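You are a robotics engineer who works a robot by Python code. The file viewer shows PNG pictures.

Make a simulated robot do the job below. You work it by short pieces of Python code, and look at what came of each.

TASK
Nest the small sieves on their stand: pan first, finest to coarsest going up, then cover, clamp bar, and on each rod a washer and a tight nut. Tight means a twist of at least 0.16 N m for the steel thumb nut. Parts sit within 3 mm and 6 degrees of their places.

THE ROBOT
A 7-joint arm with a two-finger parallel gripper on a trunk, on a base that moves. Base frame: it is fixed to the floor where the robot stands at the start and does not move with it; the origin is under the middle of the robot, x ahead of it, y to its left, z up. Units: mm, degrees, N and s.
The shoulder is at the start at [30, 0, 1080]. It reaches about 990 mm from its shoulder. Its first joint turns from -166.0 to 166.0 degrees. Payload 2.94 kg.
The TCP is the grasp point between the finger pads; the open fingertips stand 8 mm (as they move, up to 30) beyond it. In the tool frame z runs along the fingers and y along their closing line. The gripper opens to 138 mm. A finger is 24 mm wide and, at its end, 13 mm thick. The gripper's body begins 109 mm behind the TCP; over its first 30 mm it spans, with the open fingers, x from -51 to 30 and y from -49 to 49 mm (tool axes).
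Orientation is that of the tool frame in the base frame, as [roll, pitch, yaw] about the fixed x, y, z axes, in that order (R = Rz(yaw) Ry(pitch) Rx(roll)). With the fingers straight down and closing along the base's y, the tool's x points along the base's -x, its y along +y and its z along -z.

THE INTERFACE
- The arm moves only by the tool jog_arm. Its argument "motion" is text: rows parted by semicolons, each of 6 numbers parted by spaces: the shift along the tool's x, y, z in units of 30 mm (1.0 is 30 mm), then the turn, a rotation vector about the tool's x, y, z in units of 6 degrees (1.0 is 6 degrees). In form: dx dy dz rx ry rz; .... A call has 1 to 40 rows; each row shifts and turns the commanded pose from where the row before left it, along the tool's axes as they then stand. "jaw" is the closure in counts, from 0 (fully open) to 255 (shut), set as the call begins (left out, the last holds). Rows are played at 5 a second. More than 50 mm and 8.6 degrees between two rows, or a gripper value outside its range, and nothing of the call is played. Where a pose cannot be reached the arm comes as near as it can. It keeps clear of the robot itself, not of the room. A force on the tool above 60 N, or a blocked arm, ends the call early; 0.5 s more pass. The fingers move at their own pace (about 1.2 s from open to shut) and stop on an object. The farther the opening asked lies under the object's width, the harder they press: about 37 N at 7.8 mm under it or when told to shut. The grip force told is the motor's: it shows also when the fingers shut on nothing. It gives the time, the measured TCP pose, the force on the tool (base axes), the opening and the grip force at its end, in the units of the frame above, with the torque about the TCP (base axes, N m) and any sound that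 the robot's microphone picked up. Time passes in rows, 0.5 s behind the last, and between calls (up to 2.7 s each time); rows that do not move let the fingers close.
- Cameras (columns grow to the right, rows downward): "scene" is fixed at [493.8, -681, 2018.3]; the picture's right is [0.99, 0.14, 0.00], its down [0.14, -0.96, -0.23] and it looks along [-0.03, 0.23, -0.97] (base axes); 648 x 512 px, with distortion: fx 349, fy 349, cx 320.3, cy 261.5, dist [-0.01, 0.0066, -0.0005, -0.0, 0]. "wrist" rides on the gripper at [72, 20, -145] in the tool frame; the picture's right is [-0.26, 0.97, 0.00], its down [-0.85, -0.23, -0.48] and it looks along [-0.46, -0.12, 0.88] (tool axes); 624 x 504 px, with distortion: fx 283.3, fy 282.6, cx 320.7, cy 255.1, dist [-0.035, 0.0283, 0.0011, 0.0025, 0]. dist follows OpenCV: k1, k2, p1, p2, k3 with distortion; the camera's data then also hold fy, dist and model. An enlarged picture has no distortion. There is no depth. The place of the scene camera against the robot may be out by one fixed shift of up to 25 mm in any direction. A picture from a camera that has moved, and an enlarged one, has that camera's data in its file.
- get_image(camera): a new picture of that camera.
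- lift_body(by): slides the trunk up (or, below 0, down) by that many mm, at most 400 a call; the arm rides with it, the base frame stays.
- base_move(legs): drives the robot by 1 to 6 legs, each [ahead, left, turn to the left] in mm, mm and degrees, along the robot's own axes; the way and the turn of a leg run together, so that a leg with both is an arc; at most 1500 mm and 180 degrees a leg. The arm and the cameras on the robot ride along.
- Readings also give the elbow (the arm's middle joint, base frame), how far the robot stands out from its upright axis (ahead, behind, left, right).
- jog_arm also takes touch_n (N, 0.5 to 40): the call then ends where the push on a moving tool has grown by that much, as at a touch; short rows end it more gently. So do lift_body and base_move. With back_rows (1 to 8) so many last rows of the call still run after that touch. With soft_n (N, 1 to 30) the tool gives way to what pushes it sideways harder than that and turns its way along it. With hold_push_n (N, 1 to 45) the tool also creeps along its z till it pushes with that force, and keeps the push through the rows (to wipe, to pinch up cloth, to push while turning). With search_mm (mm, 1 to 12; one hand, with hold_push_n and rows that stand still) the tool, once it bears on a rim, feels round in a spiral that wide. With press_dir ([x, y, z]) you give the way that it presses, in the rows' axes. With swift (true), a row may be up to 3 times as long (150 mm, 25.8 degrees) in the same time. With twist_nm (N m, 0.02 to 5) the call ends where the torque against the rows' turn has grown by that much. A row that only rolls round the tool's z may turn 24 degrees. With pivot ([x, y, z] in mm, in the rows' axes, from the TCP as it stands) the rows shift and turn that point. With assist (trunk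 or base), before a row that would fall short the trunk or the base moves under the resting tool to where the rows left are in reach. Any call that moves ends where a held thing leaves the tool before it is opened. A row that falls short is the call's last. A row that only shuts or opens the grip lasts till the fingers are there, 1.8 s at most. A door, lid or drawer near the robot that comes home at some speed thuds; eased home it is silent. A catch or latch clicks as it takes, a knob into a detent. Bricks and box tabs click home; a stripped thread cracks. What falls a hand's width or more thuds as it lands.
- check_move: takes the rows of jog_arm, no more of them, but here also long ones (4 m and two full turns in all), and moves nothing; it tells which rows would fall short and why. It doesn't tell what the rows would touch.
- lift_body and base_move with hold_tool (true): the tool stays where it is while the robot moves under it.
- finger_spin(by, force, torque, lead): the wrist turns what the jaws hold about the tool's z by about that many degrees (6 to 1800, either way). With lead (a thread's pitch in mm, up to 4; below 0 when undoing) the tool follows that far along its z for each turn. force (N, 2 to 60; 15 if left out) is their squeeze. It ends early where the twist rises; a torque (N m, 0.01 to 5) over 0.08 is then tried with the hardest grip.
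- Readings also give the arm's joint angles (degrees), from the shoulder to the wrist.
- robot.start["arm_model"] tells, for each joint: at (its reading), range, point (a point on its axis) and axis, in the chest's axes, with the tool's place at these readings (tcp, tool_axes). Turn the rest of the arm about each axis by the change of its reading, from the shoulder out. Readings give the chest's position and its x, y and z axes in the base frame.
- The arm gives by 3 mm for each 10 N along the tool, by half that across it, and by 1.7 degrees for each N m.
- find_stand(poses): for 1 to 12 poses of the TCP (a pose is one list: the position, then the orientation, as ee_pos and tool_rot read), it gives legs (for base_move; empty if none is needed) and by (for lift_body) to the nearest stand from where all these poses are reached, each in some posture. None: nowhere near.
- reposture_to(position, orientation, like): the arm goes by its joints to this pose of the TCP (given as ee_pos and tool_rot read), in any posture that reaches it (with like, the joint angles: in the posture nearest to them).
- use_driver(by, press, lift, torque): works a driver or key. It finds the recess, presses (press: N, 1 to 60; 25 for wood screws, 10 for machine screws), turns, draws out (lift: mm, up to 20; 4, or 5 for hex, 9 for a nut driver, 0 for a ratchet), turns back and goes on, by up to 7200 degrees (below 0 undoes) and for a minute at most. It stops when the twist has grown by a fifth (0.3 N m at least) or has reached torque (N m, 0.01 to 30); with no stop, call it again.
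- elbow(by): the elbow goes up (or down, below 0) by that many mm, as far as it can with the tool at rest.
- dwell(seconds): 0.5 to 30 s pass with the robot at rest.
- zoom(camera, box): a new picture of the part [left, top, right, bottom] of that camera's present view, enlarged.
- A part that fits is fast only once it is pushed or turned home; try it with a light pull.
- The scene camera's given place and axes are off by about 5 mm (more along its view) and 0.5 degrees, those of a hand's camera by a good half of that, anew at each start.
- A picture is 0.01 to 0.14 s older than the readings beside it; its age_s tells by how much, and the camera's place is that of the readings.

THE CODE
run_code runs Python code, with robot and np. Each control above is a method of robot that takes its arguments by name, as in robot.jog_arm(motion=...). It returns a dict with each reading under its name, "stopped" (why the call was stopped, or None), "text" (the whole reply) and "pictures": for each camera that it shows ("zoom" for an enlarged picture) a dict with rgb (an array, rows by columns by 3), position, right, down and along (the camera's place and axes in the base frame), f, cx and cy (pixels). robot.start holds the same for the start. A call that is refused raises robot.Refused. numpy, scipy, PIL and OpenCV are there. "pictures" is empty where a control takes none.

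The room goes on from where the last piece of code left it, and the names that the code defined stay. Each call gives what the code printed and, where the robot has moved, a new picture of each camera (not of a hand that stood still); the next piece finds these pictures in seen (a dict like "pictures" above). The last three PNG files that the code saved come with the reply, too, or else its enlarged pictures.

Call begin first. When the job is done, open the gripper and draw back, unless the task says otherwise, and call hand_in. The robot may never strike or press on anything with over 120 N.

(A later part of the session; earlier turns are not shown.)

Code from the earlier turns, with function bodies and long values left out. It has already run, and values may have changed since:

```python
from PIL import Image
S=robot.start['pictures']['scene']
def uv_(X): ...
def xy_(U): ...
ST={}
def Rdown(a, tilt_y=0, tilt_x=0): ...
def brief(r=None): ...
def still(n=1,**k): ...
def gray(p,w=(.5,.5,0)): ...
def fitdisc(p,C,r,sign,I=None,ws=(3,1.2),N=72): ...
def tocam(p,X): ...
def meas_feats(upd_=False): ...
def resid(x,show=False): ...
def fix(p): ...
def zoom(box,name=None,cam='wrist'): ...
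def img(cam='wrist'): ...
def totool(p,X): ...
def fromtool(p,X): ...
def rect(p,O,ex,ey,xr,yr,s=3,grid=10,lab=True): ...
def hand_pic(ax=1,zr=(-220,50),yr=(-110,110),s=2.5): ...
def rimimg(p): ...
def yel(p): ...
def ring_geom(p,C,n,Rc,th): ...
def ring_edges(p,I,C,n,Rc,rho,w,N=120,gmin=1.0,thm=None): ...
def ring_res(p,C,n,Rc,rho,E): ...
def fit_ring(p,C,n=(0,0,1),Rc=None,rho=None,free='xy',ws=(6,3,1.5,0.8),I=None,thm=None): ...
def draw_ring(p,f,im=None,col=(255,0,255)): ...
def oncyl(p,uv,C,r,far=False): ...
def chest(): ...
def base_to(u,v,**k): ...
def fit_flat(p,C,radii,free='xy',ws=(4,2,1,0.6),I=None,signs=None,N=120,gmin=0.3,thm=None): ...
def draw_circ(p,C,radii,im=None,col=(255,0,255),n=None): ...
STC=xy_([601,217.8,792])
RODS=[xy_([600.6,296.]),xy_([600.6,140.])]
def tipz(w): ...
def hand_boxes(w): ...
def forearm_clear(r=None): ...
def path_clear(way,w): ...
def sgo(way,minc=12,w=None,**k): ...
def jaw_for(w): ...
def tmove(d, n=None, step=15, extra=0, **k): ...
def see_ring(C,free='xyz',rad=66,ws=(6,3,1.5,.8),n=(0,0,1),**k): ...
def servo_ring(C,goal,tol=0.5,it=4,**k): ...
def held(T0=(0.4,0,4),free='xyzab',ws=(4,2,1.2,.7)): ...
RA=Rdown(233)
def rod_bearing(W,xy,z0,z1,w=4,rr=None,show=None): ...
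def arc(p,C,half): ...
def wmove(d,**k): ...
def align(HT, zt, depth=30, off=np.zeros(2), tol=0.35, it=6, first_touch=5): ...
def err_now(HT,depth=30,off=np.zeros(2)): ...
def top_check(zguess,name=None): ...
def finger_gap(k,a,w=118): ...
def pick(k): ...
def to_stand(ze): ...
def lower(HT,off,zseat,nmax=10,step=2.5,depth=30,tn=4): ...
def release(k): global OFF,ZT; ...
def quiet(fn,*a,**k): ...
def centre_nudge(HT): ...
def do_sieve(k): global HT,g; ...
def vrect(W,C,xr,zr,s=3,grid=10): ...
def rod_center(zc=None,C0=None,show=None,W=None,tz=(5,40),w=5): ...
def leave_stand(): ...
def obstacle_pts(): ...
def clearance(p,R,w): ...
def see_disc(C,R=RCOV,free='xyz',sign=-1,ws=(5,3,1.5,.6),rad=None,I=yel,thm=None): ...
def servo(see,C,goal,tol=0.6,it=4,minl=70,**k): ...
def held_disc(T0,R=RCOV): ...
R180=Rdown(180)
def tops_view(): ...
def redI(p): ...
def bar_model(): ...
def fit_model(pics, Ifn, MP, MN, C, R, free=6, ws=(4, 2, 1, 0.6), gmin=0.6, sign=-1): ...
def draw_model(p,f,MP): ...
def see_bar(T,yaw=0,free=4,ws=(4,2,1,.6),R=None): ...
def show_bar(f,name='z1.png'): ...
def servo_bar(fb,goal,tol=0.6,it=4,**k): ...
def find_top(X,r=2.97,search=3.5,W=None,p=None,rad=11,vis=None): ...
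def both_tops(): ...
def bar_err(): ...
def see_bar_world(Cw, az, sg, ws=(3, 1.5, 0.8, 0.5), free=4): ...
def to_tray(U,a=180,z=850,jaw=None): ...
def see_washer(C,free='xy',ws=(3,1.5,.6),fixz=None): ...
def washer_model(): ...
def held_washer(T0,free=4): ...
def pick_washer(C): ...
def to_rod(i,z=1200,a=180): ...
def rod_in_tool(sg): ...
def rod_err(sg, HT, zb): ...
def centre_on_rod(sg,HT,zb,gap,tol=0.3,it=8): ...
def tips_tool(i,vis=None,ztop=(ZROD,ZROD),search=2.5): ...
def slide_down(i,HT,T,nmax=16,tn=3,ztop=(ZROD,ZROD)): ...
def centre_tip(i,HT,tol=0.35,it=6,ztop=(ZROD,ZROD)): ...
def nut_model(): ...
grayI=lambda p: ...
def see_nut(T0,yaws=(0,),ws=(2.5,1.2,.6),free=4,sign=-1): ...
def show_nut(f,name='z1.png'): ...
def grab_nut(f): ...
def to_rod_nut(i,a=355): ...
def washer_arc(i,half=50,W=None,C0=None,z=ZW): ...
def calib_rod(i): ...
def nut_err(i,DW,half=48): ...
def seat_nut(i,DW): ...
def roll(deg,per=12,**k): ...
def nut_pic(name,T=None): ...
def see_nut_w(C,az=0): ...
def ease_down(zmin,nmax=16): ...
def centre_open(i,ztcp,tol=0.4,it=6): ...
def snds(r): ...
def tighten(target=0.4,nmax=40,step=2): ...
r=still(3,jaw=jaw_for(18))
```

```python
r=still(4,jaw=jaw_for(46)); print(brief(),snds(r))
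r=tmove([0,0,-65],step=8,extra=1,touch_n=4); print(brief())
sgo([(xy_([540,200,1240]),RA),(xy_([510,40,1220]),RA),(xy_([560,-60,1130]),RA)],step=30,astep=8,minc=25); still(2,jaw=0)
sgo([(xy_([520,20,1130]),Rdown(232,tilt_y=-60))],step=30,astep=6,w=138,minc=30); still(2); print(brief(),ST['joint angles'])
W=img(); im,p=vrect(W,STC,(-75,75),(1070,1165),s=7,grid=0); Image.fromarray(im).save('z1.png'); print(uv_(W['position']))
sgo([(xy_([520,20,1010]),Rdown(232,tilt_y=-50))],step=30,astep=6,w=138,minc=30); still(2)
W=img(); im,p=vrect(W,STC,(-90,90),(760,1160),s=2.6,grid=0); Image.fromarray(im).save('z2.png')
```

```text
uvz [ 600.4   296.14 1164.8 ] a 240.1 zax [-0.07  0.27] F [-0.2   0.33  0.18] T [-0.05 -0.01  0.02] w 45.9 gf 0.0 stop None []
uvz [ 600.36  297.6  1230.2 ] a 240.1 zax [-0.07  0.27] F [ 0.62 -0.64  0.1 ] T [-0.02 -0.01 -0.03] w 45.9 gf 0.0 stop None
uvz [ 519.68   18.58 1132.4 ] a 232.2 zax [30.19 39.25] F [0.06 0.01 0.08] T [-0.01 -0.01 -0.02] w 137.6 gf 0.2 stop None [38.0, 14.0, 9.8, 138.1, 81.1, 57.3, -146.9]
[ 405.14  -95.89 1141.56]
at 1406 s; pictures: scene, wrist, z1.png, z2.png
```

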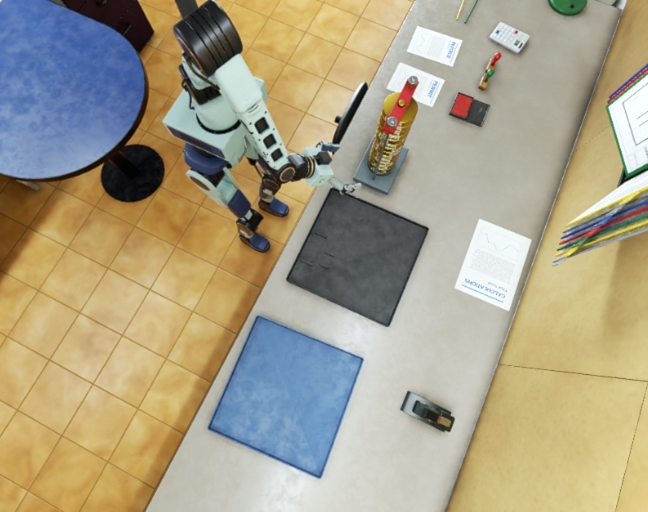

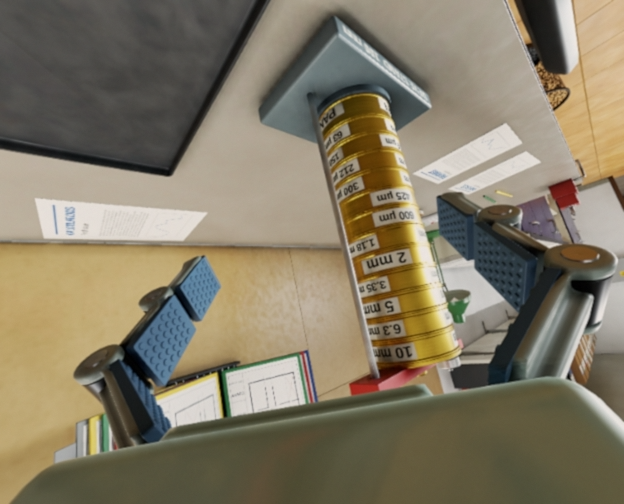

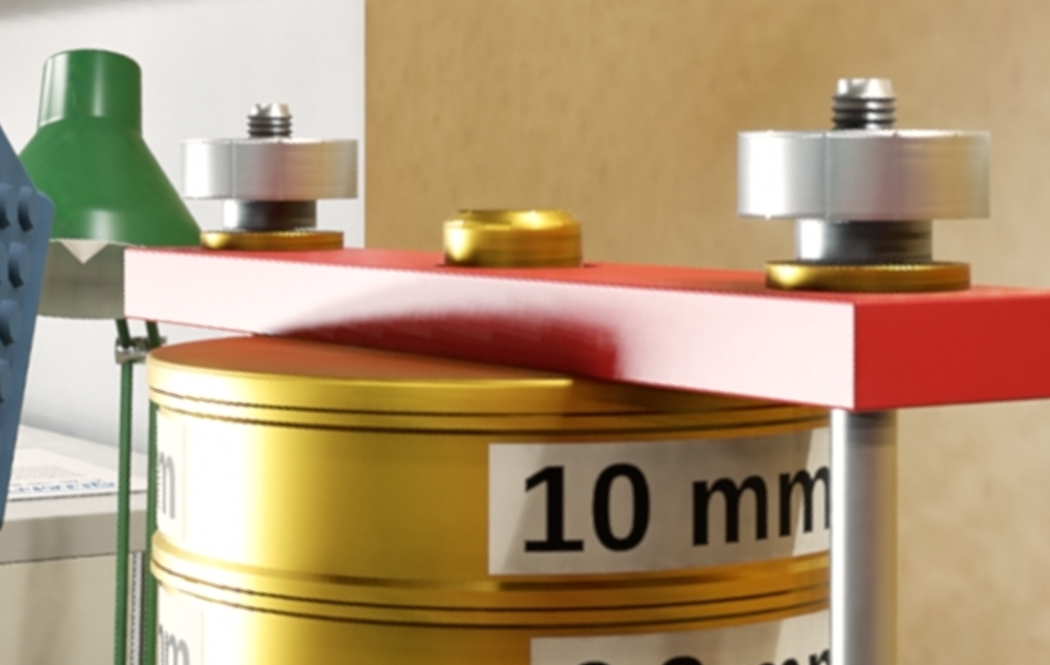

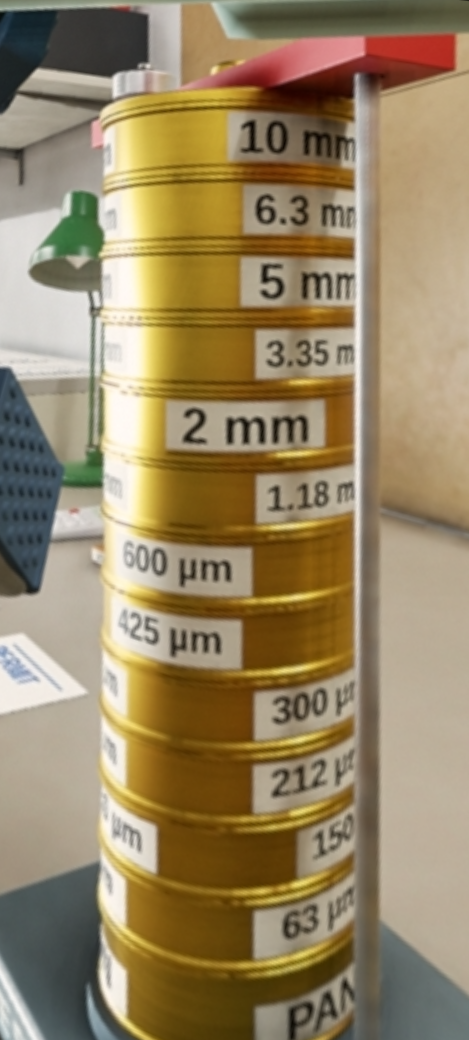

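```python
sgo([(xy_([520,-120,1050]),RA),(xy_([440,-260,1080]),R180)],step=30,astep=6,w=138,minc=30); r=still(3,jaw=0); print(brief(),r['joint angles'])
a=np.asarray(S['rgb']); b=np.asarray(img('scene')['rgb'])
Image.fromarray(np.hstack([a[:,190:],b[:,190:]])).save('z1.png')
```

```text
uvz [ 438.32 -263.27 1081.8 ] a 179.9 zax [-0.3 -0.3] F [-0.26 -0.24 -0.17] T [0.   0.02 0.01] w 137.6 gf 0.0 stop None [9.0, 18.6, -31.5, 114.6, 12.1, 50.1, -46.9]
at 1412 s; pictures: scene, wrist, z1.png
```

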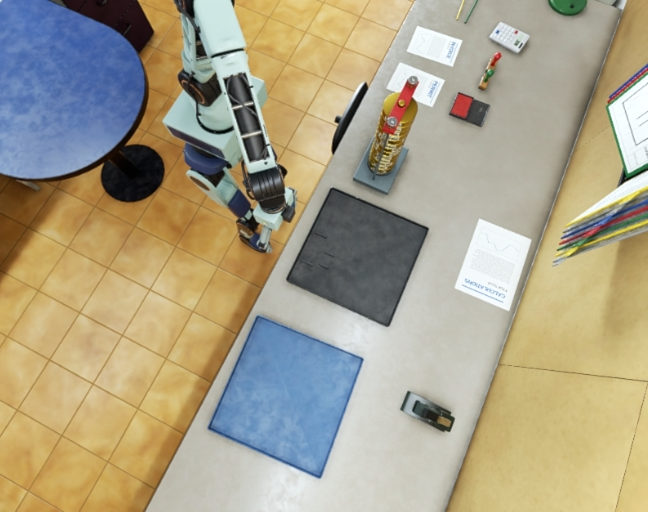

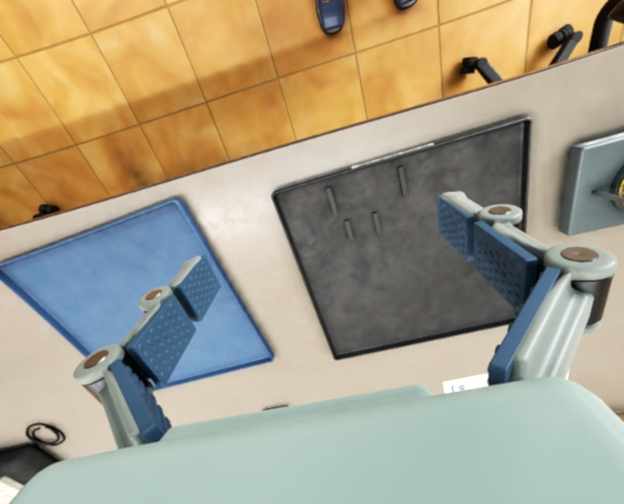

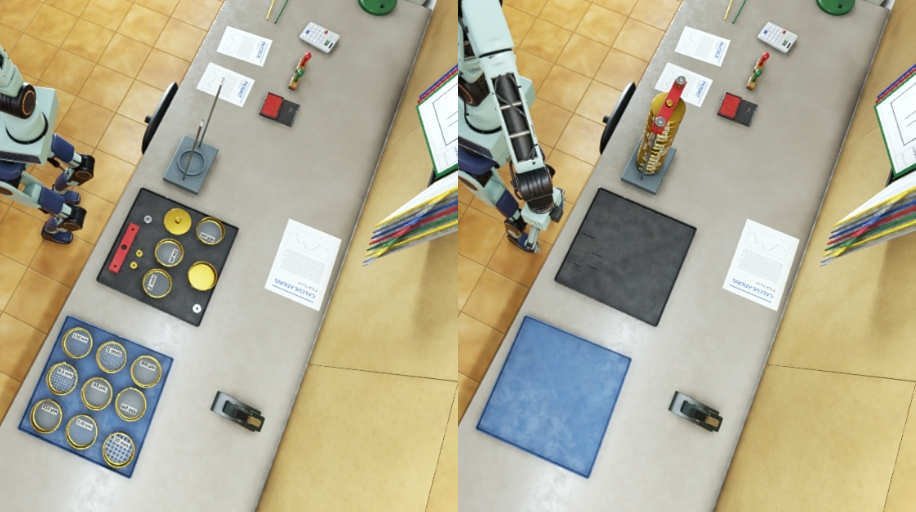

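Request:
hand_in()

```text
Handed in.
```

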